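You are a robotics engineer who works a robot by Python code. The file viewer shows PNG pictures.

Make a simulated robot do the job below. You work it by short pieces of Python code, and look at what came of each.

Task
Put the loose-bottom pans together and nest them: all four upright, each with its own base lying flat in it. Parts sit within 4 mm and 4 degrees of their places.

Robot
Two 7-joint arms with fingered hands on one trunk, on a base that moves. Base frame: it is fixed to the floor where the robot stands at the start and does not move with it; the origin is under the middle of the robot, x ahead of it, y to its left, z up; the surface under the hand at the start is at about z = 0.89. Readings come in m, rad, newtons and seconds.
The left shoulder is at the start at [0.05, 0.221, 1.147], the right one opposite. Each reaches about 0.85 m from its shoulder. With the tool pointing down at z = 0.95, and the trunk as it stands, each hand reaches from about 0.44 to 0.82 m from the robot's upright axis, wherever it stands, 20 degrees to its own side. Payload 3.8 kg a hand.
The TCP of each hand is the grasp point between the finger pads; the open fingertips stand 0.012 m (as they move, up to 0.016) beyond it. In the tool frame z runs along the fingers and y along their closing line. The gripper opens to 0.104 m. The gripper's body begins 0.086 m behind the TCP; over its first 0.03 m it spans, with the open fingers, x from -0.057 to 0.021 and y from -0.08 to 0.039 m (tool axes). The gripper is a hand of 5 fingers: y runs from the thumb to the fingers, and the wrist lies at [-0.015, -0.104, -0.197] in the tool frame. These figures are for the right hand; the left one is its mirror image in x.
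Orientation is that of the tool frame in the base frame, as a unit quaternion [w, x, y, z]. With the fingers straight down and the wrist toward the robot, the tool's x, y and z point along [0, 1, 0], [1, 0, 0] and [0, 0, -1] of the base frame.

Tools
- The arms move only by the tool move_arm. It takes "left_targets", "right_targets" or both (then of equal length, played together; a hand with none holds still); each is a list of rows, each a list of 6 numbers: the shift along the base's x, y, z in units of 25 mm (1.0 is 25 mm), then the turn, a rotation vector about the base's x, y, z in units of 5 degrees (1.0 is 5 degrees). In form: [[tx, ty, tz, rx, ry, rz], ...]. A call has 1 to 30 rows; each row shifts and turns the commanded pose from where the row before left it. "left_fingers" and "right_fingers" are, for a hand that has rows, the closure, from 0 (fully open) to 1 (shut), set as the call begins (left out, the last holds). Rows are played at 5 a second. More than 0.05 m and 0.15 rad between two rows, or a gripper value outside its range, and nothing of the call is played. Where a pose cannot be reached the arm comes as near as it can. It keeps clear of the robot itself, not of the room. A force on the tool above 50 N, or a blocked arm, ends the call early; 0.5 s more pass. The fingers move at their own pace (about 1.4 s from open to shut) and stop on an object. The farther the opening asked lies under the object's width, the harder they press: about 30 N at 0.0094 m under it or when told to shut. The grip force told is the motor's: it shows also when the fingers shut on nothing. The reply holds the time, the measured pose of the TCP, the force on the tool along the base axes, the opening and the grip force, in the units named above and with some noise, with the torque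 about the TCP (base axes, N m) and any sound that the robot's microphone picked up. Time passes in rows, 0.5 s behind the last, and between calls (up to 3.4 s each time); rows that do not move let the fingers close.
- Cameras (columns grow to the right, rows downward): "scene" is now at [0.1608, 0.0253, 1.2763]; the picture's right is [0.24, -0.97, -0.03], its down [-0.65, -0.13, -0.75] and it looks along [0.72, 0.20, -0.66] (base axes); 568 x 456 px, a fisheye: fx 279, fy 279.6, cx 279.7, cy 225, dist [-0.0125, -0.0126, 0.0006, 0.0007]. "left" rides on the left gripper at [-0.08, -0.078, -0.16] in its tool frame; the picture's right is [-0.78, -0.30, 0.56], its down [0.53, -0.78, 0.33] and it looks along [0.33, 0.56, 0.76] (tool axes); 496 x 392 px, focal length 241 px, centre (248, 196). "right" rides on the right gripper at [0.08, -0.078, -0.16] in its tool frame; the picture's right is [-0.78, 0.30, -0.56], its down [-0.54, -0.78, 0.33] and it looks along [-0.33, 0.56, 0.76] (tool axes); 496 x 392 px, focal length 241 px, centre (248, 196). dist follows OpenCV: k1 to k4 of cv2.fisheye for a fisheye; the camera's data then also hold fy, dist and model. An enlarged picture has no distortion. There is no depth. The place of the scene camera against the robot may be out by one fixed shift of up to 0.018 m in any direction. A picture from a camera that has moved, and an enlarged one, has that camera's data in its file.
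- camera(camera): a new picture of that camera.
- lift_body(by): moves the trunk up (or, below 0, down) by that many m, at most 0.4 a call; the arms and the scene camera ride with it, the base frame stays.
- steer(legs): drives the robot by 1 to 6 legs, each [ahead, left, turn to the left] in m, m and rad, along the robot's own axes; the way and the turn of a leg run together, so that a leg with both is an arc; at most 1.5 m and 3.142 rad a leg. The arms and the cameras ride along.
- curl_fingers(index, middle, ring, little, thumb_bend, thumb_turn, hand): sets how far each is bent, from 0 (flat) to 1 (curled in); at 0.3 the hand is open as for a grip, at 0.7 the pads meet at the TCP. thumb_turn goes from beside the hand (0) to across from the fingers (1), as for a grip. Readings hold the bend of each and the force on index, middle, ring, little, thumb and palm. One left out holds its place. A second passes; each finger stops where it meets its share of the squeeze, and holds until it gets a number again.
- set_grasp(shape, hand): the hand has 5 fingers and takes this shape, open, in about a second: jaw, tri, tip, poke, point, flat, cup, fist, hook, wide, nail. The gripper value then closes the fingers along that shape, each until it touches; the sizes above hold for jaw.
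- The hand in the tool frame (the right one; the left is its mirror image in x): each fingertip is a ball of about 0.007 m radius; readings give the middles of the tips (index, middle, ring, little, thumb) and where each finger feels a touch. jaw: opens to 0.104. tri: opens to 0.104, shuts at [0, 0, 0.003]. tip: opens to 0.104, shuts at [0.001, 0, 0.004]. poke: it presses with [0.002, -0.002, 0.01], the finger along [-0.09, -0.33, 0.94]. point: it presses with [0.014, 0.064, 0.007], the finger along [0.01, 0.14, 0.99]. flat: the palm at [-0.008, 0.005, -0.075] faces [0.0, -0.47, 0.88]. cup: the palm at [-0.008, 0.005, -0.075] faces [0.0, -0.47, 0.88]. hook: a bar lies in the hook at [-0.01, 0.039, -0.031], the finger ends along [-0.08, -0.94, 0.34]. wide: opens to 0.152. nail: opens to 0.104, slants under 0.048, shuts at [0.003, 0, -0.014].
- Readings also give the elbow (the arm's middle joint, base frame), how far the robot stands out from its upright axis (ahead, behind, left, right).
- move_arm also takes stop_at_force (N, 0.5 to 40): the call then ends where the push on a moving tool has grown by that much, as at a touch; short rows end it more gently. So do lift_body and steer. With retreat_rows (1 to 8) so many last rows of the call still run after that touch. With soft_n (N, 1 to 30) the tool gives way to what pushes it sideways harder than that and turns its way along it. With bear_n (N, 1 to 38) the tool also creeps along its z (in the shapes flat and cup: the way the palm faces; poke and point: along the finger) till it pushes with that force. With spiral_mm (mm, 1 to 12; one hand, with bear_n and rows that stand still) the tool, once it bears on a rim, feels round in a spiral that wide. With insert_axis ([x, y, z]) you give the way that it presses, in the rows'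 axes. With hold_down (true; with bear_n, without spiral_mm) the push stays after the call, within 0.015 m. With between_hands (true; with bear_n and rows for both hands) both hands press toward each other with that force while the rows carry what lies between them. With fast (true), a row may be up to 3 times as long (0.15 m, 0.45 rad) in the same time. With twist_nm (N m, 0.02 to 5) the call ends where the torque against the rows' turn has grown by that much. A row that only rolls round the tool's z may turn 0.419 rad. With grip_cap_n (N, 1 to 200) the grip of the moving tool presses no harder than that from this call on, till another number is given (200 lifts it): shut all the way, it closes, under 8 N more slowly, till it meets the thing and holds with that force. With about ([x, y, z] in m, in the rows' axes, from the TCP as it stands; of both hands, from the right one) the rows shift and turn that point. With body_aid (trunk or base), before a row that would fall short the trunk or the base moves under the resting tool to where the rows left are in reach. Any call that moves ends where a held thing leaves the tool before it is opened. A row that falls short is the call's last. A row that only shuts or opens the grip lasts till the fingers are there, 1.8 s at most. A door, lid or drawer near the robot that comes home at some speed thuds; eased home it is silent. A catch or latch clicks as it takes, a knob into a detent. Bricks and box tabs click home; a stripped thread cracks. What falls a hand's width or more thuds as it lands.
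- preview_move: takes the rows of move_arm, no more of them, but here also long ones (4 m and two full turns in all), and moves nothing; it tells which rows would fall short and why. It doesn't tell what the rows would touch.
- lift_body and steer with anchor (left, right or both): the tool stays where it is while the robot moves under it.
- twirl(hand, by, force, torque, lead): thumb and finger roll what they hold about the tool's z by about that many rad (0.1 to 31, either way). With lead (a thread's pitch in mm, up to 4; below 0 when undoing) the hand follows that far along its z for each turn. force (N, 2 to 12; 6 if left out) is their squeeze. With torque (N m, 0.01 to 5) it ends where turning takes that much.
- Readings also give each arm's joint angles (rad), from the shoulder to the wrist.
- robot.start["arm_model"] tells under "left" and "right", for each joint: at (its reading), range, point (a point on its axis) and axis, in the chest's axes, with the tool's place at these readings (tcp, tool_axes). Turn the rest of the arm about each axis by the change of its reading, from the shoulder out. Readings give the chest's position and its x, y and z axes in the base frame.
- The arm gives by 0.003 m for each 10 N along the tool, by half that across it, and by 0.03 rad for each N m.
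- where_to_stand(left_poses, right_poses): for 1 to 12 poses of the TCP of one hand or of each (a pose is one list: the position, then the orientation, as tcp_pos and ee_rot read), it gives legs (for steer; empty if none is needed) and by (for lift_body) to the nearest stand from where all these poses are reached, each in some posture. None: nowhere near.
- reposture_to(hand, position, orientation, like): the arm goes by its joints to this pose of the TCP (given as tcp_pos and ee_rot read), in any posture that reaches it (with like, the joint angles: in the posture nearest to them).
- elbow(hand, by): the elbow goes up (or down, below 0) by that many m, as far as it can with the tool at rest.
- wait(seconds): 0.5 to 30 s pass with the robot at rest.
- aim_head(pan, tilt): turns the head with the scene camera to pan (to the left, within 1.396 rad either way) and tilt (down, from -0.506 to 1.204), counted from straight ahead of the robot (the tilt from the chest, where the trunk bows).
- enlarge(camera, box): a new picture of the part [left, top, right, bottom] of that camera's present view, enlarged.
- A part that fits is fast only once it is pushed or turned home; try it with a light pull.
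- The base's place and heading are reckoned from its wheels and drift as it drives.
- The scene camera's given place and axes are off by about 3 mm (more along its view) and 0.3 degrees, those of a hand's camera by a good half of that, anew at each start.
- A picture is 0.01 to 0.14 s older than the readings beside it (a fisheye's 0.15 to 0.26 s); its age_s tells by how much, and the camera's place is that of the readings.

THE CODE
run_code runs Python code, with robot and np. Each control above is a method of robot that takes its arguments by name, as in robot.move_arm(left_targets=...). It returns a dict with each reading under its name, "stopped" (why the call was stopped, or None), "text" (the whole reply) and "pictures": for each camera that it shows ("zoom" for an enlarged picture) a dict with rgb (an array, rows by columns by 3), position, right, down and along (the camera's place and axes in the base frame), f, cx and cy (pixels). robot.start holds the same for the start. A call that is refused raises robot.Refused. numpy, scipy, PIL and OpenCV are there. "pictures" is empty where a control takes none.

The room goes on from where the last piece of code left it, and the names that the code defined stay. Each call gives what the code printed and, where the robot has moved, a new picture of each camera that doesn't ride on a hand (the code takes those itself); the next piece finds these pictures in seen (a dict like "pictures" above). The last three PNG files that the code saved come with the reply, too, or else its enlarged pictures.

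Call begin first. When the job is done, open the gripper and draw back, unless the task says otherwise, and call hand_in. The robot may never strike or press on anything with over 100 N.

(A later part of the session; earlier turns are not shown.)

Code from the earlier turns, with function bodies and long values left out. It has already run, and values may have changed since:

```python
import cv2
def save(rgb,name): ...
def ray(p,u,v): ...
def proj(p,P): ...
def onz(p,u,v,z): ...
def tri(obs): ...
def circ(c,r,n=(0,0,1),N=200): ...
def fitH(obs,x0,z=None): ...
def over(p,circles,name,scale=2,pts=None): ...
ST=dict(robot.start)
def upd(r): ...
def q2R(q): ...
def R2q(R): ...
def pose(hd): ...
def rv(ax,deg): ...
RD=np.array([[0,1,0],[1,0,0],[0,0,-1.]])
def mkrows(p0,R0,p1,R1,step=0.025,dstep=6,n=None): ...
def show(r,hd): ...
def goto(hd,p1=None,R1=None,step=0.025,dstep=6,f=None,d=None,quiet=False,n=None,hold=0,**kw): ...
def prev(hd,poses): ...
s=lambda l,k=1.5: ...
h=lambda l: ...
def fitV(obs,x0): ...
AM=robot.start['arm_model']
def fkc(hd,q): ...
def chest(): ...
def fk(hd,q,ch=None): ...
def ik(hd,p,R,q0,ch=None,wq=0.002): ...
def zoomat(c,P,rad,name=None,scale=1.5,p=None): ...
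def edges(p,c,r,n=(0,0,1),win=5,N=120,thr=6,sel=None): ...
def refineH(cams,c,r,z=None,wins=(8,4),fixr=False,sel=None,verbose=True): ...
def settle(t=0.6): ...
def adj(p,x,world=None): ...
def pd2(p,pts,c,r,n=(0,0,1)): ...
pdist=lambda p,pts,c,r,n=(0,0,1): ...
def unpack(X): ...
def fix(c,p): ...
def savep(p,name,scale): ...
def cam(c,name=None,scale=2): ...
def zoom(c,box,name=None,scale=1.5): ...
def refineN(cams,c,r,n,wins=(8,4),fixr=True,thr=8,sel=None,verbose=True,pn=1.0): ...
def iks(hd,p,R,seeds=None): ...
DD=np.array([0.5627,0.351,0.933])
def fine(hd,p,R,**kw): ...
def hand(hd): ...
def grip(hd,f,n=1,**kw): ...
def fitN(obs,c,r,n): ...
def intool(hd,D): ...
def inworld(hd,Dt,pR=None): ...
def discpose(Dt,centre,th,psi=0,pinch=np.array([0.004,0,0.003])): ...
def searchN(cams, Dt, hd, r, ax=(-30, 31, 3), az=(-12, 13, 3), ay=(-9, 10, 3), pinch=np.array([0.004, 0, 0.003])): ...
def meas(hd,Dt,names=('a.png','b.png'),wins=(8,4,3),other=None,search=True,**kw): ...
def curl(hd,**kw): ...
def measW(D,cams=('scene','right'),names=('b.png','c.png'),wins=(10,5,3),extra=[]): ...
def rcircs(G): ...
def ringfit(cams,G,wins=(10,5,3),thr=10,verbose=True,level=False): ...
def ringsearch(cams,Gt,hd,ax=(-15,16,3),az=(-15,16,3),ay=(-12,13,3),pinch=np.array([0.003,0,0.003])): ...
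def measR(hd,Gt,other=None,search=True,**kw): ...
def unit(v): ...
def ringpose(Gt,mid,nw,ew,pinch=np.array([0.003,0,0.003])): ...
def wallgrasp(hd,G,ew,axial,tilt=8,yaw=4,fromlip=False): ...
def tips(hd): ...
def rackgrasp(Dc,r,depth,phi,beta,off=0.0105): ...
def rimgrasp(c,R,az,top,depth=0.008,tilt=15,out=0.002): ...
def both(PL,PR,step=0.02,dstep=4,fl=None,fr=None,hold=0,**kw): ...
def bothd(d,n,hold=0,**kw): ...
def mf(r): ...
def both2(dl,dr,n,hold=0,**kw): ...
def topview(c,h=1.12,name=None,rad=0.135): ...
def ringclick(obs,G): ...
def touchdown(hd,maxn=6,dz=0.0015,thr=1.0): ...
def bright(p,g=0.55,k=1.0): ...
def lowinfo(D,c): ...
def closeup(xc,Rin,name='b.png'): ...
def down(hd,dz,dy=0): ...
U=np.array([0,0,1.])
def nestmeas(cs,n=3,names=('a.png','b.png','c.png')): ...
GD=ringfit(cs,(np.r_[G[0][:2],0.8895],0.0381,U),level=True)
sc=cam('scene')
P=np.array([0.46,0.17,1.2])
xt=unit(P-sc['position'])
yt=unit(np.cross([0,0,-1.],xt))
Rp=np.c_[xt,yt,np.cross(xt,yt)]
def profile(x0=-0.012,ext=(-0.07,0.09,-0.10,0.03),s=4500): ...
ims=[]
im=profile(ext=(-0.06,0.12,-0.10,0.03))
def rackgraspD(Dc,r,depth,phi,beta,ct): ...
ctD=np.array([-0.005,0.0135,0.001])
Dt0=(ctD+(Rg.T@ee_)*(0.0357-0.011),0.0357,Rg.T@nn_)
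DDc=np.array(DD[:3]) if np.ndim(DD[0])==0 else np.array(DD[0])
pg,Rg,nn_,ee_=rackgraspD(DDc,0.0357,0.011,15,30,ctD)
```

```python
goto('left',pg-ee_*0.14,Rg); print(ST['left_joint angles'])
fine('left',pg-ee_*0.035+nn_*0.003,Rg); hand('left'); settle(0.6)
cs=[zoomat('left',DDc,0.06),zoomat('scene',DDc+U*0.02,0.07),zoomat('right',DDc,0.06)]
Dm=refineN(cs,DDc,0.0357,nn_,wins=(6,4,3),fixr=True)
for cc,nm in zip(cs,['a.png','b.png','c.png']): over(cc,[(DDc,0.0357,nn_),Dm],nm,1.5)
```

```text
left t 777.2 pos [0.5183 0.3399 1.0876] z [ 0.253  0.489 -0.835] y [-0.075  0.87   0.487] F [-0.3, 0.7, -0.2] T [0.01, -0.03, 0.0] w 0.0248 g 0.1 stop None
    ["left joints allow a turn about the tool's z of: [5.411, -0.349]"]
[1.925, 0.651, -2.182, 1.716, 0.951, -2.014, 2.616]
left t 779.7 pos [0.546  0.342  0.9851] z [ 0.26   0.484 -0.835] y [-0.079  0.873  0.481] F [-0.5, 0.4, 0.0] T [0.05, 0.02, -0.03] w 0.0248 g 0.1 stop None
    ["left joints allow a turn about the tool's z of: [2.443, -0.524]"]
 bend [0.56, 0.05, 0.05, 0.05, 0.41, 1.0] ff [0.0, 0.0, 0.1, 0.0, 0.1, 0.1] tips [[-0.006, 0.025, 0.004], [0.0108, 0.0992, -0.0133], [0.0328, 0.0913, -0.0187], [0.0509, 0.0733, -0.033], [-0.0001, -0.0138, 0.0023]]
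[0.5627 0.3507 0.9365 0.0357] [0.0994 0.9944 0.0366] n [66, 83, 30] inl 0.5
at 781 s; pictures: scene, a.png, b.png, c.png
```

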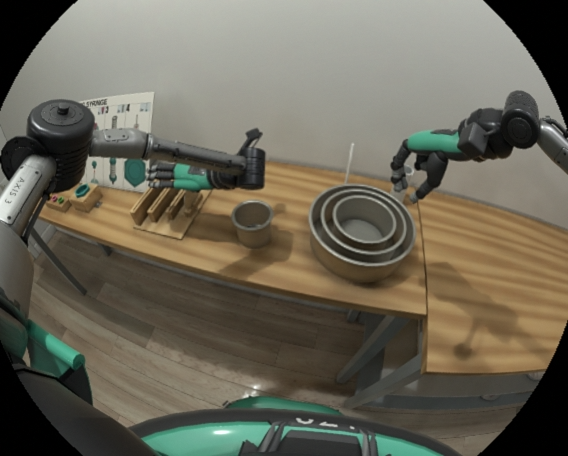

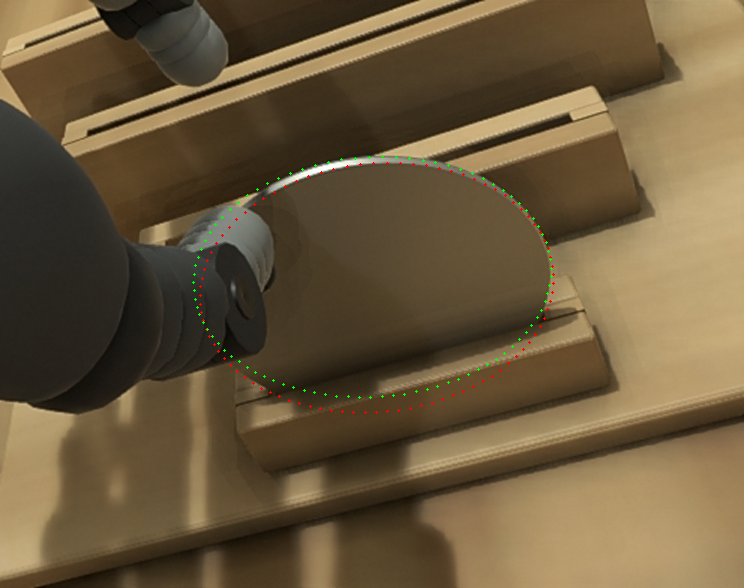

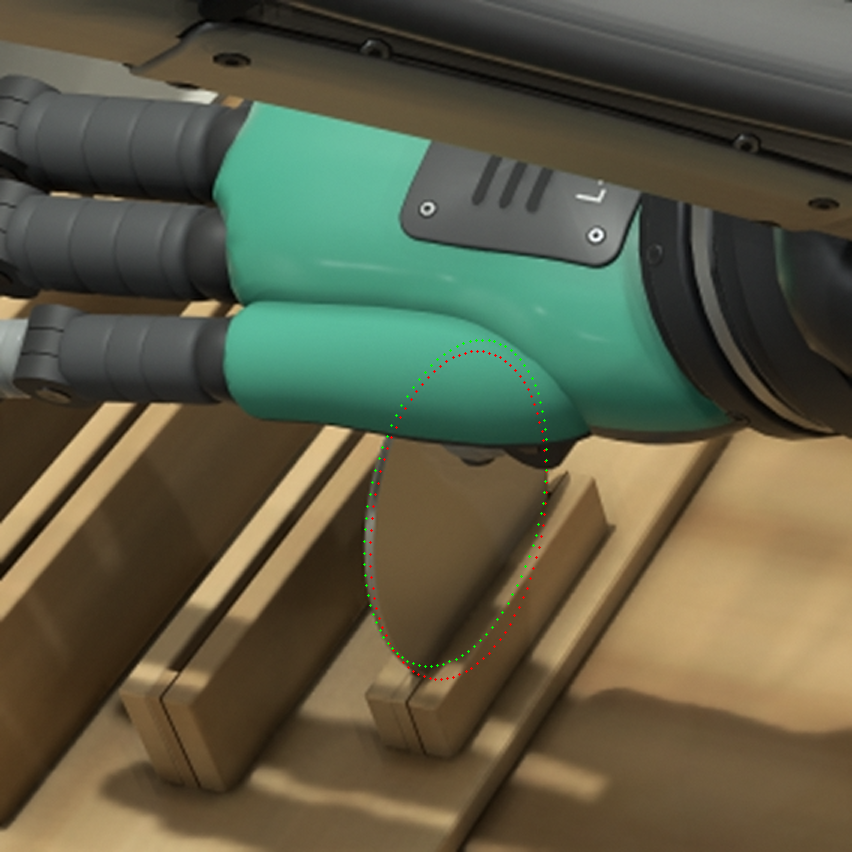

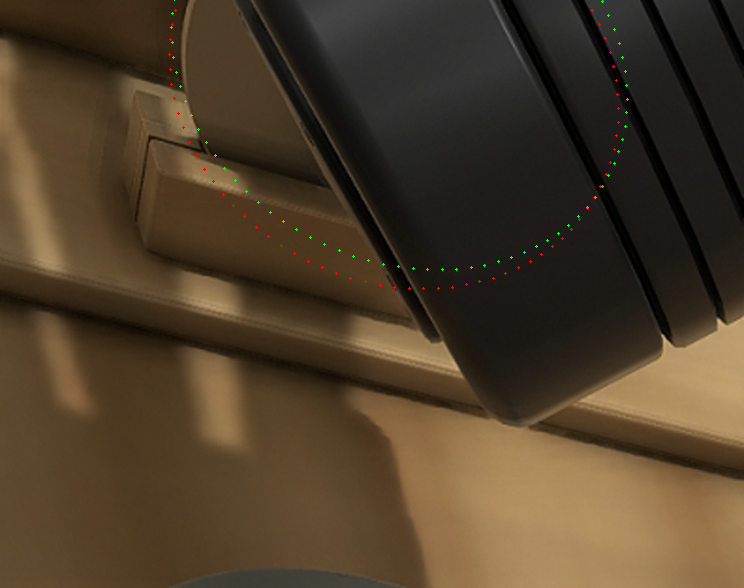

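```python
goto('left',pg-ee_*0.05+nn_*0.002,Rg,quiet=True)
for tt,tb in [(1.0,0.77),(0.95,0.77),(0.9,0.77),(0.95,0.8),(0.95,0.68)]:
    upd(robot.curl_fingers(hand='left',index=0.56,thumb_bend=tb,thumb_turn=tt)); settle(0.5); print(tt,tb,ST['left_bend'],ST['left_fingertips'][0],ST['left_fingertips'][4])
```

```text
1.0 0.77 [0.56, 0.05, 0.05, 0.02, 0.88, 0.83] [-0.006, 0.025, 0.004] [-0.0049, 0.0023, -0.001]
0.95 0.77 [0.56, 0.05, 0.05, 0.04, 0.87, 0.8] [-0.006, 0.025, 0.004] [-0.0088, 0.0047, -0.0018]
0.9 0.77 [0.56, 0.05, 0.05, 0.04, 0.89, 0.73] [-0.006, 0.025, 0.004] [-0.0145, 0.003, -0.002]
0.95 0.8 [0.56, 0.05, 0.05, 0.04, 0.9, 0.64] [-0.006, 0.025, 0.004] [-0.0258, 0.0073, -0.0054]
0.95 0.68 [0.56, 0.05, 0.05, 0.05, 0.39, 0.97] [-0.006, 0.025, 0.004] [-0.0068, -0.009, 0.0018]
at 790 s; pictures: scene
```

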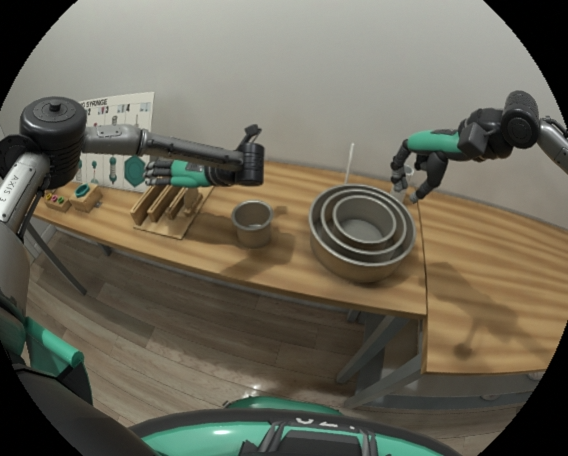

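```python
for tt,tb in [(1.0,0.64),(1.0,0.70),(1.0,0.74),(1.0,0.77),(1.0,0.79),(1.0,0.82),(1.0,0.85),(1.0,0.77),(1.0,0.66)]:
    r=upd(robot.curl_fingers(hand='left',thumb_bend=tb,thumb_turn=tt)); print(tt,tb,ST['left_bend'],ST['left_fingertips'][0],ST['left_fingertips'][4],ST['left_finger forces'])
a=cam('left','a.png')
```

```text
1.0 0.64 [0.56, 0.05, 0.05, 0.05, 0.39, 1.0] [-0.006, 0.025, 0.004] [0.0001, -0.0149, 0.003] [0.0, 0.1, 0.0, 0.1, 0.0, 0.0]
1.0 0.7 [0.56, 0.05, 0.05, 0.05, 0.75, 1.0] [-0.006, 0.025, 0.004] [-0.0007, -0.005, 0.0011] [0.0, 0.1, 0.1, 0.0, 0.0, 0.0]
1.0 0.74 [0.56, 0.05, 0.05, 0.05, 0.77, 1.0] [-0.006, 0.025, 0.004] [-0.0019, 0.0004, -0.0005] [0.0, 0.0, 0.0, 0.1, 0.0, 0.1]
1.0 0.77 [0.56, 0.05, 0.05, 0.04, 0.81, 0.95] [-0.006, 0.025, 0.004] [-0.0032, 0.0055, -0.0019] [0.0, 0.0, 0.0, 0.0, 0.0, 0.1]
1.0 0.79 [0.56, 0.05, 0.05, 0.04, 0.86, 0.83] [-0.006, 0.025, 0.004] [-0.0056, 0.0083, -0.0047] [0.0, 0.0, 0.0, 0.0, 0.1, 0.1]
1.0 0.82 [0.56, 0.05, 0.05, 0.04, 0.97, 0.73] [-0.006, 0.025, 0.004] [-0.0131, 0.0106, -0.0061] [0.1, 0.0, 0.1, 0.1, 0.1, 0.1]
1.0 0.85 [0.56, 0.05, 0.05, 0.04, 0.97, 0.64] [-0.006, 0.025, 0.004] [-0.0218, 0.0121, -0.0068] [0.0, 0.0, 0.0, 0.0, 0.1, 0.0]
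1.0 0.77 [0.56, 0.05, 0.05, 0.04, 0.85, 0.57] [-0.006, 0.025, 0.004] [-0.0333, 0.0015, -0.004] [0.0, 0.1, 0.0, 0.0, 0.0, 0.1]
1.0 0.66 [0.56, 0.05, 0.05, 0.05, 0.39, 0.83] [-0.006, 0.025, 0.004] [-0.0266, -0.0136, 0.0001] [0.1, 0.0, 0.1, 0.0, 0.0, 0.0]
at 800 s; pictures: scene, a.png
```

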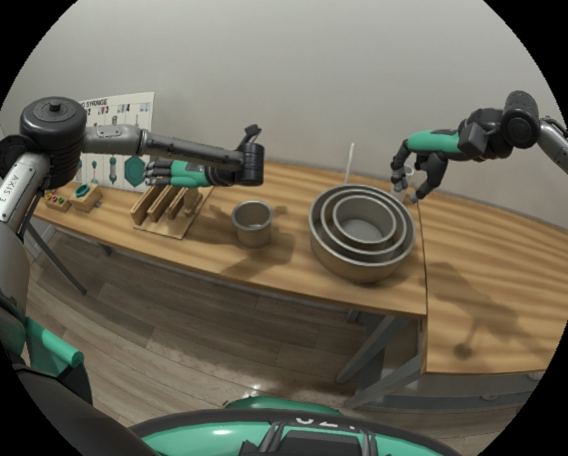

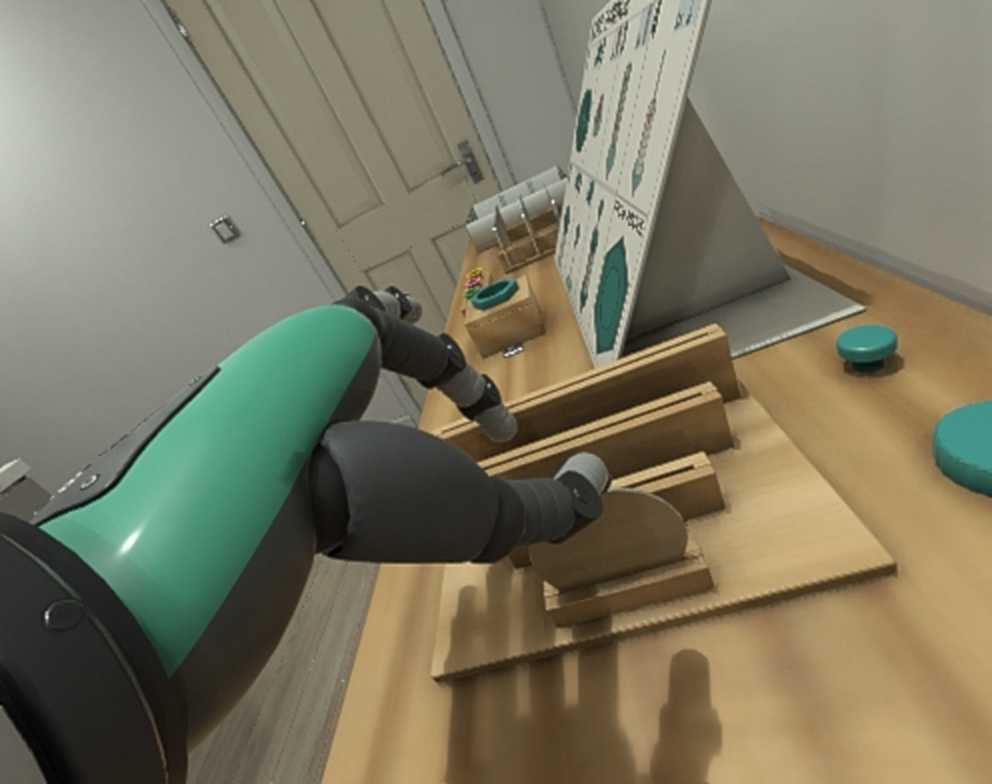

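```python
goto('left',pg-ee_*0.085+nn_*0.002,Rg,quiet=True)
upd(robot.set_grasp(shape='jaw',hand='left')); grip('left',0.7,7); hand('left')
upd(robot.curl_fingers(hand='left',index=0.56,middle=0.05,ring=0.05,little=0.05)); settle(0.8); hand('left')
for tb in [0.64,0.70,0.74,0.77,0.79,0.82,0.85,0.77,0.66]:
    r=upd(robot.curl_fingers(hand='left',thumb_bend=tb)); print(tb,ST['left_bend'],ST['left_fingertips'][0],ST['left_fingertips'][4],ST['left_finger forces'])
```

```text
left t 805.3 pos [0.5316 0.3426 1.0331] z [ 0.251  0.49  -0.835] y [-0.075  0.87   0.487] F [0.8, 0.4, -0.7] T [0.01, -0.02, -0.02] w 0.0339 g 0.2 stop None
    ['left_mean force: [0.1, -0.02, -0.03]', 'right_mean force: [0.02, 0.13, -0.11]', "left joints allow a turn about the tool's z of: [5.411, -0.349]"]
 bend [0.58, 0.58, 0.58, 0.58, 0.56, 1.0] ff [0.1, 0.0, 0.0, 0.0, 0.1, 0.0] tips [[-0.0052, 0.0229, 0.0032], [0.0105, 0.0236, 0.0034], [0.0274, 0.0225, 0.0], [0.0428, 0.0265, -0.0126], [0.001, -0.0242, 0.0015]]
 bend [0.58, 0.58, 0.58, 0.58, 0.56, 1.0] ff [0.1, 0.0, 0.0, 0.0, 0.1, 0.0] tips [[-0.0052, 0.0229, 0.0032], [0.0105, 0.0236, 0.0034], [0.0274, 0.0225, 0.0], [0.0428, 0.0265, -0.0126], [0.001, -0.0242, 0.0015]]
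 bend [0.56, 0.05, 0.05, 0.05, 0.4, 1.0] ff [0.0, 0.0, 0.0, 0.1, 0.0, 0.0] tips [[-0.0061, 0.0249, 0.0039], [0.0102, 0.0991, -0.0128], [0.0315, 0.0927, -0.0192], [0.0519, 0.0727, -0.0333], [0.0003, -0.0231, 0.0034]]
0.64 [0.56, 0.05, 0.05, 0.05, 0.43, 1.0] [-0.0061, 0.0249, 0.0039] [-0.0013, -0.0141, 0.0018] [0.0, 0.1, 0.1, 0.0, 0.0, 0.0]
0.7 [0.56, 0.05, 0.05, 0.05, 0.75, 1.0] [-0.0061, 0.0249, 0.0039] [-0.0022, -0.0049, 0.0017] [0.1, 0.0, 0.1, 0.0, 0.1, 0.0]
0.74 [0.56, 0.05, 0.05, 0.05, 0.77, 1.0] [-0.0061, 0.0249, 0.0039] [-0.0029, 0.0003, 0.0003] [0.1, 0.2, 0.1, 0.1, 0.0, 0.0]
0.77 [0.56, 0.05, 0.05, 0.04, 0.8, 0.93] [-0.0061, 0.0249, 0.0039] [-0.0041, 0.0052, -0.0017] [0.0, 0.0, 0.0, 0.0, 0.1, 0.1]
0.79 [0.56, 0.05, 0.05, 0.04, 0.85, 0.87] [-0.0061, 0.0249, 0.0039] [-0.0012, 0.0084, -0.0054] [0.1, 0.0, 0.1, 0.0, 0.0, 0.0]
0.82 [0.56, 0.05, 0.05, 0.04, 0.84, 0.85] [-0.0061, 0.0249, 0.0039] [-0.0018, 0.0142, -0.0077] [0.0, 0.1, 0.0, 0.1, 0.1, 0.1]
0.85 [0.56, 0.05, 0.05, 0.04, 0.83, 0.86] [-0.0062, 0.0254, 0.0043] [-0.0022, 0.0187, -0.011] [0.0, 0.0, 0.1, 0.0, 0.1, 0.0]
0.77 [0.56, 0.05, 0.05, 0.05, 0.87, 0.88] [-0.0062, 0.0254, 0.0043] [-0.0002, 0.0058, -0.0027] [0.1, 0.0, 0.0, 0.0, 0.1, 0.1]
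0.66 [0.56, 0.05, 0.05, 0.05, 0.38, 1.0] [-0.0062, 0.0254, 0.0043] [-0.0007, -0.0126, 0.0028] [0.1, 0.0, 0.0, 0.0, 0.1, 0.0]
at 817 s; pictures: scene
```

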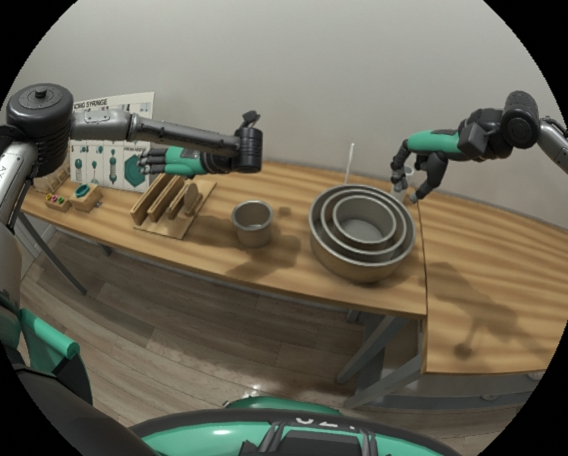

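```python
r=upd(robot.curl_fingers(hand='left',thumb_turn=0.965)); print(ST['left_bend'],ST['left_fingertips'][4])
for tb in [0.70,0.75,0.78,0.82,0.77,0.66]:
    r=upd(robot.curl_fingers(hand='left',thumb_bend=tb)); print(tb,ST['left_bend'],ST['left_fingertips'][0],ST['left_fingertips'][4],ST['left_finger forces'])
```

```text
[0.56, 0.05, 0.05, 0.05, 0.42, 0.98] [-0.0049, -0.0118, 0.0019]
0.7 [0.56, 0.05, 0.05, 0.05, 0.74, 0.99] [-0.0062, 0.0254, 0.0043] [-0.0051, -0.0059, 0.002] [0.0, 0.0, 0.0, 0.1, 0.1, 0.0]
0.75 [0.56, 0.05, 0.05, 0.05, 0.78, 0.98] [-0.0062, 0.0254, 0.0043] [-0.0065, 0.0023, -0.0007] [0.0, 0.0, 0.0, 0.0, 0.1, 0.0]
0.78 [0.56, 0.05, 0.05, 0.04, 0.83, 0.87] [-0.0062, 0.0254, 0.0043] [-0.0066, 0.006, -0.0031] [0.0, 0.0, 0.1, 0.0, 0.0, 0.0]
0.82 [0.56, 0.05, 0.05, 0.04, 0.9, 0.75] [-0.0062, 0.0254, 0.0043] [-0.0141, 0.0134, -0.0072] [0.1, 0.0, 0.0, 0.0, 0.0, 0.1]
0.77 [0.56, 0.05, 0.05, 0.04, 0.86, 0.68] [-0.0062, 0.0254, 0.0043] [-0.0194, 0.0031, -0.0023] [0.0, 0.0, 0.1, 0.0, 0.0, 0.0]
0.66 [0.56, 0.05, 0.05, 0.05, 0.35, 0.95] [-0.0062, 0.0254, 0.0043] [-0.0101, -0.015, 0.0035] [0.0, 0.0, 0.0, 0.0, 0.0, 0.1]
at 825 s; pictures: scene
```

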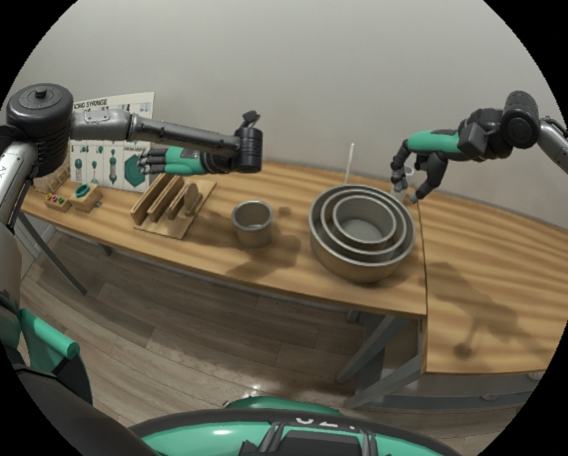

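```python
upd(robot.set_grasp(shape='jaw',hand='left')); grip('left',0.7,7)
upd(robot.curl_fingers(hand='left',index=0.56,middle=0.05,ring=0.05,little=0.05)); settle(0.8)
upd(robot.curl_fingers(hand='left',thumb_bend=0.66)); hand('left')
nt=unit([-3.5,13.9,8.2]); et=unit([0,-8.2,13.9]); ctD=np.array([-0.006,0.0202,0.0052])-0.0078*nt
def rg2(phi,depth=0.011):
    R0=rv('z',-3.5)@rv('y',-phi)@rv('z',90)@RD; n=R0[:,1]; e=R0[:,2]
    R=np.c_[e,n,np.cross(e,n)]@np.c_[et,nt,np.cross(et,nt)].T
    return DDc-e*(0.0357-depth)-R@ctD,R,n,e
for phi in (5,15,25):
    pg,Rg,nn_,ee_=rg2(phi); print(phi,pg,pg+Rg@[0.015,-0.104,-0.197],iks('left',pg,Rg,[ST['left_joint angles']])); prev('left',[(pg-ee_*0.08,Rg),(pg,Rg)])
```

```text
left t 828.4 pos [0.5316 0.3426 1.0331] z [ 0.251  0.49  -0.835] y [-0.075  0.87   0.487] F [-0.6, 1.1, -1.2] T [0.0, -0.01, 0.0] w 0.0315 g 0.0 stop None
    ['left_mean force: [0.09, 0.08, 0.06]', 'right_mean force: [-0.03, 0.0, 0.28]', "left joints allow a turn about the tool's z of: [5.411, -0.349]"]
 bend [0.58, 0.58, 0.58, 0.58, 0.58, 1.0] ff [0.0, 0.1, 0.0, 0.0, 0.1, 0.0] tips [[-0.006, 0.0233, 0.0038], [0.0115, 0.0233, 0.0038], [0.0268, 0.0225, -0.0009], [0.0423, 0.0255, -0.0117], [0.0, -0.0242, 0.0025]]
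 bend [0.56, 0.05, 0.05, 0.04, 0.39, 1.0] ff [0.0, 0.0, 0.0, 0.1, 0.0, 0.0] tips [[-0.0054, 0.025, 0.0037], [0.0107, 0.0987, -0.0135], [0.0319, 0.0918, -0.0187], [0.0508, 0.0732, -0.0315], [-0.0006, -0.011, 0.0023]]
5 [0.5587 0.3382 0.9517] [0.5624 0.149  1.0703] [(array([ 1.41,  0.32, -1.95,  0.89,  0.86, -1.93,  2.4 ]), np.float64(0.08))]
2 every row is in reach
left fingertips at the last pose, as now bent (base frame): [[0.56, 0.362, 0.96], [0.53, 0.414, 1.009], [0.511, 0.402, 1.009], [0.495, 0.377, 1.009], [0.562, 0.33, 0.943]]
15 [0.5555 0.3384 0.9509] [0.5384 0.1505 1.0703] [(array([ 1.41,  0.42, -1.91,  1.08,  0.79, -1.94,  2.61]), np.float64(0.07))]
2 every row is in reach
left fingertips at the last pose, as now bent (base frame): [[0.555, 0.363, 0.959], [0.517, 0.415, 1.002], [0.498, 0.403, 0.998], [0.483, 0.377, 0.996], [0.559, 0.33, 0.943]]
25 [0.5525 0.3385 0.9495] [0.5148 0.152  1.0661] [(array([ 1.28,  0.52, -1.69,  1.22,  0.55, -1.98,  2.73]), np.float64(0.02))]
2 every row is in reach
left fingertips at the last pose, as now bent (base frame): [[0.551, 0.363, 0.957], [0.506, 0.416, 0.992], [0.488, 0.404, 0.986], [0.473, 0.378, 0.981], [0.557, 0.33, 0.943]]
at 831 s; pictures: scene
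```

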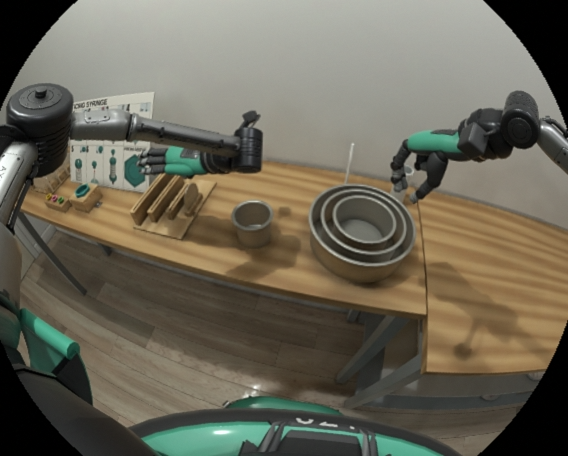

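```python
pg,Rg,nn_,ee_=rg2(12)
goto('left',pg-ee_*0.05+nn_*0.003,Rg,quiet=True)
fine('left',pg-ee_*0.02+nn_*0.003,Rg)
goto('left',pg+nn_*0.002,Rg,step=0.004,hold=2); hand('left')
fine('left',pg,Rg,step=0.004); print(pg)
curl('left',index=0.595,thumb_bend=0.75)
a=zoomat('left',DDc+U*0.01,0.06); over(a,[(DDc,0.0357,nn_)],'a.png',1.5)
p,R=pose('left'); T=p+np.array(ST['left_fingertips'])@R.T; print('index,thumb n',(T[[0,4]]-DDc)@nn_,'r',np.linalg.norm(np.cross(T[[0,4]]-DDc,nn_),axis=1))
```

```text
left t 835.9 pos [0.5527 0.3417 0.97  ] z [ 0.104  0.492 -0.864] y [-0.232  0.857  0.46 ] F [-0.4, -0.3, 0.3] T [-0.01, 0.0, 0.0] w 0.0225 g 0.0 stop None
    ["left joints allow a turn about the tool's z of: [2.443, -0.873]"]
left t 837.9 pos [0.5568 0.3398 0.9525] z [ 0.106  0.484 -0.869] y [-0.236  0.861  0.451] F [-0.2, -0.3, -0.6] T [0.0, 0.02, 0.03] w 0.0225 g 0.1 stop None
    ['left_mean force: [-0.08, 0.13, 0.27]', 'right_mean force: [-0.18, -0.15, -0.08]', "left joints allow a turn about the tool's z of: [2.443, -0.698]"]
 bend [0.56, 0.05, 0.05, 0.04, 0.4, 1.0] ff [0.0, 0.1, 0.1, 0.1, 0.1, 0.0] tips [[-0.0054, 0.025, 0.0037], [0.0107, 0.0987, -0.0135], [0.0319, 0.0918, -0.0187], [0.0511, 0.074, -0.0332], [-0.0002, -0.0113, 0.002]]
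left t 839.6 pos [0.5555 0.3407 0.9521] z [ 0.104  0.491 -0.865] y [-0.234  0.857  0.458] F [0.2, 0.7, -0.7] T [-0.02, -0.02, -0.03] w 0.0225 g 0.0 stop None
    ["left joints allow a turn about the tool's z of: [2.443, -0.698]"]
[0.5564 0.3383 0.9512]
left t 841.0 pos [0.5555 0.3405 0.952 ] z [ 0.104  0.491 -0.865] y [-0.234  0.857  0.458] F [-0.5, -0.5, -0.3] T [-0.02, -0.02, -0.04] w 0.0046 g 0.0 stop None
    ['left_mean force: [0.21, 0.03, 0.23]', 'right_mean force: [-0.03, -0.02, -0.04]']
 bend [0.59, 0.05, 0.05, 0.04, 0.79, 1.0] ff [0.0, 0.0, 0.0, 0.0, 0.0, 0.1] tips [[-0.0064, 0.022, 0.005], [0.0107, 0.0987, -0.0135], [0.0319, 0.0918, -0.0187], [0.0511, 0.074, -0.0332], [-0.0032, 0.0036, -0.0009]]
index,thumb n [ 0.0114 -0.0077] r [0.0268 0.0226]
at 841 s; pictures: scene, a.png
```

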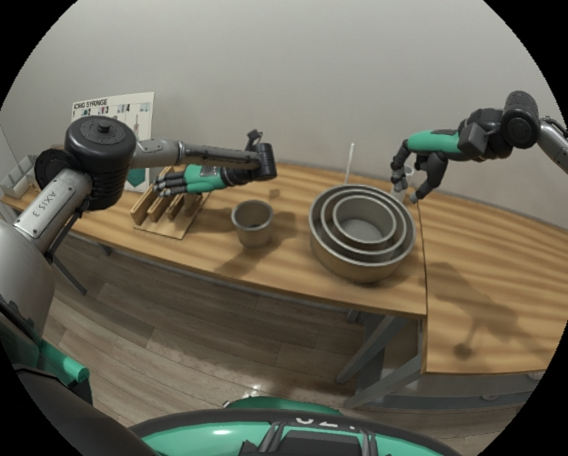

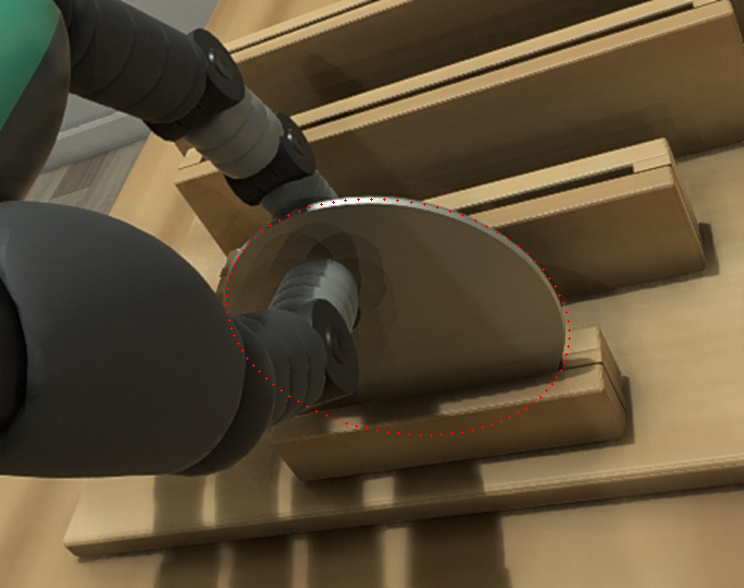

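```python
r=upd(robot.move_arm(left_targets=[list(np.r_[(-nn_*0.004+ee_*0.002)/0.025,0,0,0])]+[[0]*6]*3)); show(r,'left')
def tipinfo(Dd):
    p,R=pose('left'); T=p+np.array(ST['left_fingertips'])@R.T; print('index,thumb n',(T[[0,4]]-Dd[0])@Dd[2],'r',np.linalg.norm(np.cross(T[[0,4]]-Dd[0],Dd[2]),axis=1))
tipinfo((DDc,0,nn_))
curl('left',index=0.60,thumb_bend=0.78); tipinfo((DDc,0,nn_))
curl('left',index=0.635,thumb_bend=0.825); tipinfo((DDc,0,nn_))
a=zoomat('left',DDc+U*0.01,0.06); over(a,[(DDc,0.0357,nn_)],'a.png',1.5)
```

```text
left t 841.9 pos [0.5564 0.3357 0.9513] z [ 0.104  0.491 -0.865] y [-0.234  0.857  0.458] F [0.3, 0.3, 0.1] T [0.0, -0.01, -0.03] w 0.0053 g 0.1 stop None
    ['left_mean force: [0.24, 0.12, -0.31]', 'right_mean force: [0.19, 0.16, -0.07]', "left joints allow a turn about the tool's z of: [2.443, -0.698]"]
index,thumb n [ 0.0067 -0.0137] r [0.0259 0.0209]
left t 843.2 pos [0.5563 0.3361 0.9514] z [ 0.104  0.491 -0.865] y [-0.234  0.857  0.458] F [-0.3, 0.9, 0.1] T [0.01, 0.05, -0.03] w 0.007 g 0.5 stop None
    ['left_mean force: [0.05, 0.3, 0.06]', 'left_touch: [[-0.0049, 0.0135, 0.0021], -, -, -, -]', 'right_mean force: [0.19, -0.13, -0.26]']
 bend [0.6, 0.05, 0.05, 0.04, 0.78, 0.94] ff [0.7, 0.0, 0.0, 0.1, 0.0, 0.1] tips [[-0.0062, 0.0188, 0.0031], [0.0107, 0.0987, -0.0135], [0.0319, 0.0918, -0.0187], [0.0511, 0.074, -0.0332], [0.0017, -0.0016, 0.0004]]
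index,thumb n [ 0.0034 -0.0168] r [0.026  0.0182]
left t 844.6 pos [0.5563 0.3358 0.9511] z [ 0.104  0.491 -0.865] y [-0.234  0.857  0.458] F [-0.1, -0.1, 0.1] T [-0.01, -0.02, -0.04] w 0.0008 g 0.5 stop None
    ['left_mean force: [0.09, 0.83, 0.55]', 'left_touch: [[-0.0062, 0.0141, 0.0015], -, -, -, [-0.0127, 0.0113, 0.0001]]', 'right_mean force: [-0.25, -0.19, 0.1]']
 bend [0.62, 0.05, 0.05, 0.05, 0.85, 0.87] ff [1.2, 0.1, 0.0, 0.1, 1.2, 0.0] tips [[-0.0068, 0.0174, 0.0042], [0.0107, 0.0987, -0.0135], [0.0319, 0.0918, -0.0187], [0.0528, 0.073, -0.0312], [-0.0119, 0.0045, -0.0032]]
index,thumb n [ 0.0026 -0.0108] r [0.0241 0.0257]
at 845 s; pictures: scene, a.png
```

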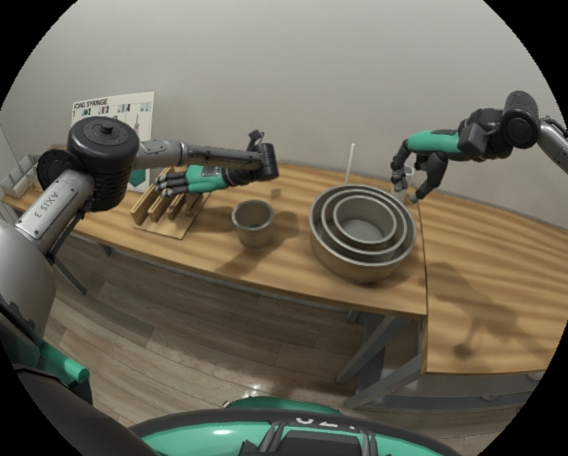

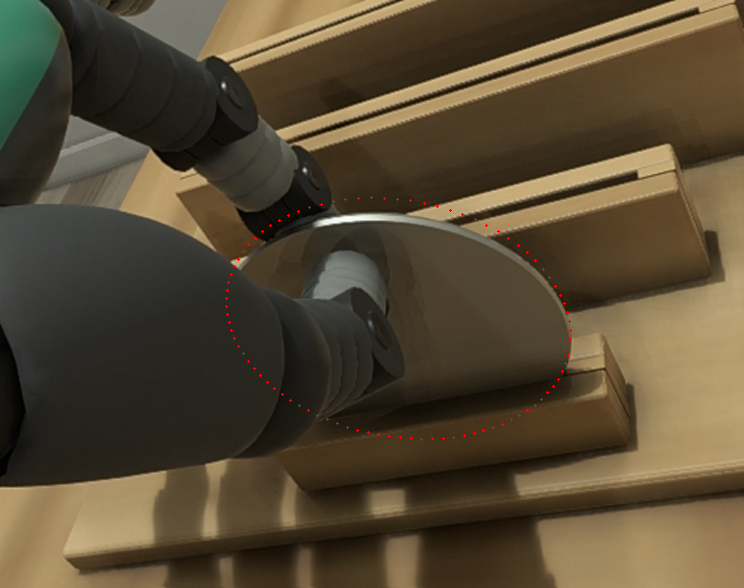

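```python
curl('left',index=0.56,thumb_bend=0.64)
p,R=pose('left'); goto('left',p+nn_*0.003-ee_*0.002,Rg,quiet=True); goto('left',pg+nn_*0.002-ee_*0.085,Rg,step=0.008)
upd(robot.set_grasp(shape='jaw',hand='left')); grip('left',0.7,7)
upd(robot.curl_fingers(hand='left',index=0.56,middle=0.3,ring=0.3,little=0.3)); settle(0.8); hand('left')
for ib,tb in [(0.56,0.64),(0.56,0.70),(0.58,0.74),(0.56,0.78),(0.54,0.80),(0.52,0.83),(0.56,0.77),(0.56,0.66)]:
    r=upd(robot.curl_fingers(hand='left',index=ib,thumb_bend=tb)); print(tb,ST['left_bend'],ST['left_fingertips'][0],ST['left_fingertips'][4],ST['left_finger forces'])
a=zoomat('left',DDc+U*0.01,0.06); over(a,[(DDc,0.0357,nn_)],'a.png',1.5)
```

```text
left t 845.9 pos [0.5564 0.3357 0.9514] z [ 0.104  0.491 -0.865] y [-0.234  0.857  0.458] F [0.8, -0.4, 0.0] T [-0.02, -0.04, -0.01] w 0.04 g 0.1 stop None
    ['left_mean force: [0.13, -0.04, 0.16]', 'right_mean force: [-0.16, 0.17, -0.24]']
 bend [0.56, 0.05, 0.05, 0.05, 0.33, 0.91] ff [0.0, 0.0, 0.1, 0.0, 0.0, 0.1] tips [[-0.0068, 0.0244, 0.0043], [0.0107, 0.0987, -0.0135], [0.0319, 0.0918, -0.0187], [0.0528, 0.073, -0.0312], [-0.0172, -0.0277, 0.0052]]
left t 849.1 pos [0.5369 0.3407 1.0352] z [ 0.106  0.491 -0.865] y [-0.232  0.858  0.458] F [-1.2, -0.5, -0.9] T [0.01, 0.0, 0.02] w 0.0416 g 0.0 stop None
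    ["left joints allow a turn about the tool's z of: [5.236, -0.524]"]
left t 852.8 pos [0.537  0.3406 1.0351] z [ 0.104  0.491 -0.865] y [-0.234  0.857  0.458] F [-0.7, 0.0, -0.2] T [-0.04, 0.0, -0.01] w 0.0319 g 0.0 stop None
    ['left_mean force: [0.09, -0.07, 0.01]', 'right_mean force: [-0.01, 0.02, 0.08]', "left joints allow a turn about the tool's z of: [5.236, -0.524]"]
 bend [0.58, 0.58, 0.58, 0.58, 0.57, 1.0] ff [0.0, 0.1, 0.1, 0.0, 0.0, 0.0] tips [[-0.0062, 0.0223, 0.0046], [0.0102, 0.0231, 0.0042], [0.0282, 0.0222, 0.0001], [0.0425, 0.0251, -0.0113], [-0.0005, -0.024, 0.0033]]
 bend [0.56, 0.3, 0.3, 0.3, 0.5, 1.0] ff [0.0, 0.1, 0.0, 0.0, 0.0, 0.0] tips [[-0.0067, 0.0246, 0.0047], [0.0111, 0.0592, 0.0045], [0.0273, 0.0601, -0.0003], [0.0435, 0.0566, -0.0191], [-0.0005, -0.024, 0.0033]]
0.64 [0.56, 0.3, 0.3, 0.3, 0.48, 1.0] [-0.0067, 0.0246, 0.0047] [-0.0013, -0.016, 0.0031] [0.0, 0.0, 0.0, 0.0, 0.0, 0.0]
0.7 [0.56, 0.3, 0.3, 0.3, 0.71, 1.0] [-0.0067, 0.0246, 0.0047] [-0.0007, -0.0082, 0.003] [0.0, 0.1, 0.0, 0.1, 0.1, 0.0]
0.74 [0.57, 0.3, 0.3, 0.3, 0.77, 1.0] [-0.0058, 0.0238, 0.0038] [-0.0031, -0.0002, 0.0005] [0.0, 0.0, 0.0, 0.1, 0.1, 0.0]
0.78 [0.56, 0.3, 0.3, 0.3, 0.8, 1.0] [-0.0063, 0.0254, 0.0037] [-0.0039, 0.0073, -0.0031] [0.0, 0.0, 0.0, 0.1, 0.0, 0.0]
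0.8 [0.54, 0.3, 0.3, 0.3, 0.81, 1.0] [-0.0065, 0.0278, 0.0038] [-0.0049, 0.0104, -0.0045] [0.0, 0.1, 0.0, 0.0, 0.0, 0.1]
0.83 [0.52, 0.3, 0.3, 0.3, 0.88, 0.85] [-0.0058, 0.0302, 0.0043] [-0.0039, 0.0158, -0.0092] [0.0, 0.0, 0.0, 0.1, 0.0, 0.0]
0.77 [0.56, 0.3, 0.3, 0.3, 0.8, 1.0] [-0.0059, 0.0267, 0.0038] [-0.004, 0.0064, -0.0022] [0.0, 0.0, 0.0, 0.0, 0.0, 0.0]
0.66 [0.56, 0.3, 0.3, 0.3, 0.67, 1.0] [-0.0059, 0.0267, 0.0038] [-0.0004, -0.0127, 0.0029] [0.1, 0.0, 0.0, 0.0, 0.1, 0.1]
at 863 s; pictures: scene, a.png
```

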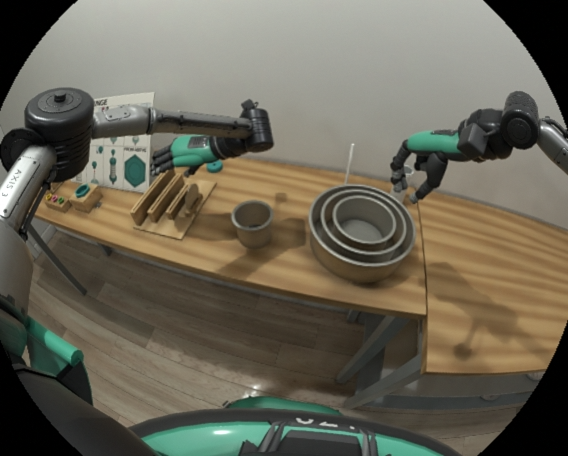

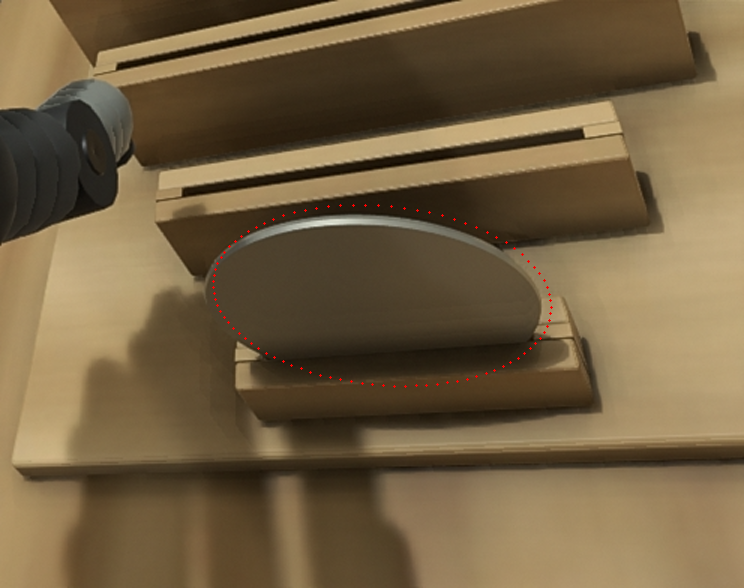

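```python
DDc=DDc+np.array([-0.0015,-0.0005,0])
nt=unit([-2.2,13.9,8.2]); ctD=np.array([-0.0062,0.0202,0.0045])-0.0078*nt
pg,Rg,nn_,ee_=rg2(12,depth=0.0115)
a=zoomat('left',DDc+U*0.01,0.06); over(a,[(DDc,0.0357,nn_)],'b.png',1.5)
fine('left',pg-ee_*0.025+nn_*0.002,Rg)
goto('left',pg+nn_*0.001,Rg,step=0.004,hold=2); hand('left')
fine('left',pg-nn_*0.0005,Rg,step=0.004); print(pg); tipinfo((DDc,0,nn_))
curl('left',index=0.595,thumb_bend=0.765); tipinfo((DDc,0,nn_))
a=zoomat('left',DDc+U*0.01,0.06); over(a,[(DDc,0.0357,nn_)],'a.png',1.5)
```

```text
left t 864.9 pos [0.5468 0.341  0.9764] z [ 0.139  0.494 -0.858] y [-0.17   0.866  0.471] F [0.1, -0.7, -0.5] T [-0.01, 0.02, -0.02] w 0.0237 g 0.1 stop None
    ["left joints allow a turn about the tool's z of: [5.061, -0.698]"]
left t 867.4 pos [0.553  0.3404 0.95  ] z [ 0.139  0.494 -0.858] y [-0.17   0.866  0.471] F [0.1, -0.8, 0.5] T [0.03, 0.01, -0.03] w 0.0237 g 0.0 stop None
    ['left_mean force: [0.29, -0.24, -0.15]', 'right_mean force: [-0.28, -0.51, 0.32]', "left joints allow a turn about the tool's z of: [2.443, -0.698]"]
 bend [0.56, 0.3, 0.3, 0.3, 0.67, 1.0] ff [0.0, 0.0, 0.0, 0.1, 0.0, 0.1] tips [[-0.0059, 0.0267, 0.0038], [0.0111, 0.0592, 0.0045], [0.0273, 0.0601, -0.0003], [0.0435, 0.0566, -0.0191], [-0.0004, -0.0127, 0.0029]]
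left t 869.0 pos [0.5527 0.3366 0.95  ] z [ 0.146  0.495 -0.857] y [-0.174  0.865  0.47 ] F [-0.5, 0.2, 0.0] T [-0.01, 0.01, 0.03] w 0.0237 g 0.0 stop None
    ["left joints allow a turn about the tool's z of: [2.443, -0.698]"]
[0.5533 0.3384 0.9497]
index,thumb n [ 0.0111 -0.0237] r [0.0286 0.0095]
left t 870.4 pos [0.5527 0.3365 0.95  ] z [ 0.146  0.495 -0.857] y [-0.174  0.865  0.47 ] F [-0.6, -0.7, -0.5] T [0.0, 0.02, 0.0] w 0.0041 g 0.1 stop None
    ['left_mean force: [0.16, 0.26, 0.0]', 'right_mean force: [0.05, 0.07, 0.06]']
 bend [0.59, 0.3, 0.3, 0.3, 0.77, 1.0] ff [0.0, 0.0, 0.0, 0.0, 0.0, 0.0] tips [[-0.0047, 0.0216, 0.0038], [0.0111, 0.0592, 0.0045], [0.0273, 0.0601, -0.0003], [0.0435, 0.0566, -0.0191], [-0.0035, 0.0022, -0.0016]]
index,thumb n [ 0.0065 -0.0129] r [0.026  0.0207]
at 870 s; pictures: scene, b.png, a.png
```

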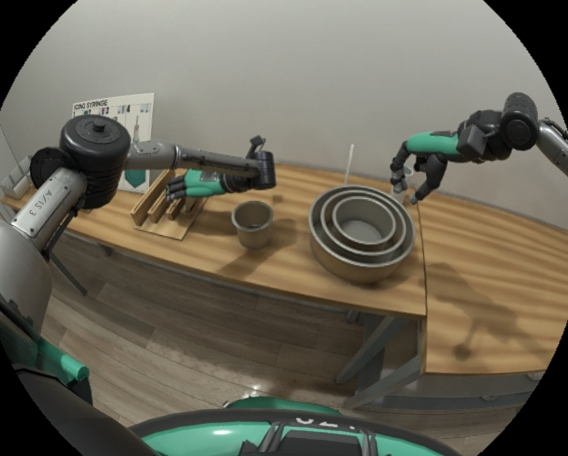

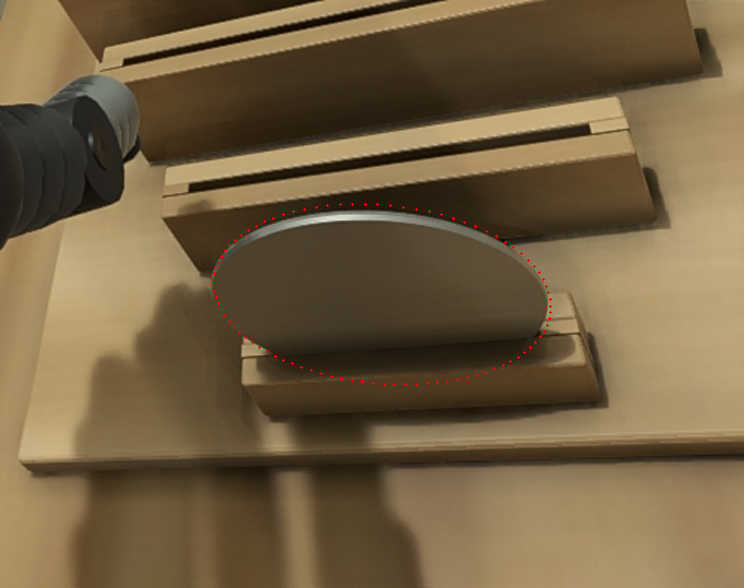

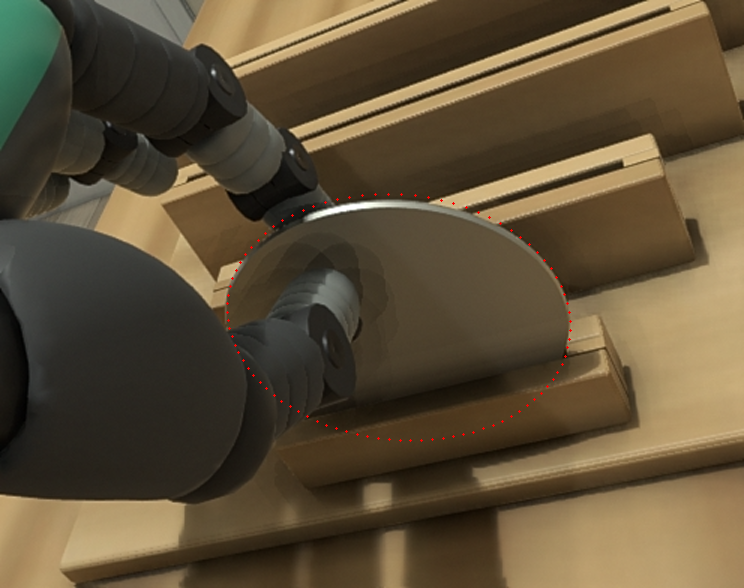

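```python
curl('left',index=0.60,thumb_bend=0.79); tipinfo((DDc,0,nn_))
curl('left',index=0.635,thumb_bend=0.835); tipinfo((DDc,0,nn_))
a=zoomat('left',DDc+U*0.01,0.06); over(a,[(DDc,0.0357,nn_)],'a.png',1.5)
```

```text
left t 871.6 pos [0.5527 0.3366 0.9499] z [ 0.146  0.495 -0.857] y [-0.174  0.865  0.47 ] F [-0.5, 0.7, 0.8] T [-0.02, -0.03, 0.03] w 0.0001 g 3.3 stop None
    ['left_mean force: [0.01, -0.28, 0.16]', 'left_touch: [[-0.005, 0.0168, -0.001], -, -, -, [-0.0056, 0.0152, -0.0031]]', 'right_mean force: [0.12, -0.14, 0.03]']
 bend [0.6, 0.3, 0.3, 0.3, 0.83, 1.0] ff [3.4, 0.1, 0.0, 0.0, 3.2, 0.0] tips [[-0.005, 0.0201, 0.0041], [0.0111, 0.0592, 0.0045], [0.0273, 0.0601, -0.0003], [0.0435, 0.0566, -0.0191], [-0.0036, 0.0107, -0.0079]]
index,thumb n [ 0.0055 -0.0087] r [0.0249 0.0304]
left t 872.6 pos [0.5527 0.3362 0.9518] z [ 0.151  0.495 -0.856] y [-0.171  0.866  0.47 ] F [-0.6, -1.3, 1.0] T [-0.04, -0.02, -0.03] w 0.0001 g 10.2 stop None
    ['left_mean force: [0.0, -0.82, 0.24]', 'left_touch: [[-0.0084, 0.0229, -0.0056], -, -, -, [-0.0077, 0.0164, 0.0001]]', 'right_mean force: [0.05, 0.02, 0.06]']
 bend [0.56, 0.3, 0.3, 0.3, 0.85, 1.0] ff [9.6, 0.0, 0.0, 0.1, 10.4, 0.1] tips [[-0.0076, 0.0219, 0.0065], [0.0111, 0.0592, 0.0045], [0.0273, 0.0601, -0.0003], [0.0435, 0.0566, -0.0191], [-0.0063, 0.0145, -0.0062]]
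index,thumb n [ 0.0082 -0.0047] r [0.0255 0.0327]
at 873 s; pictures: scene, a.png
```

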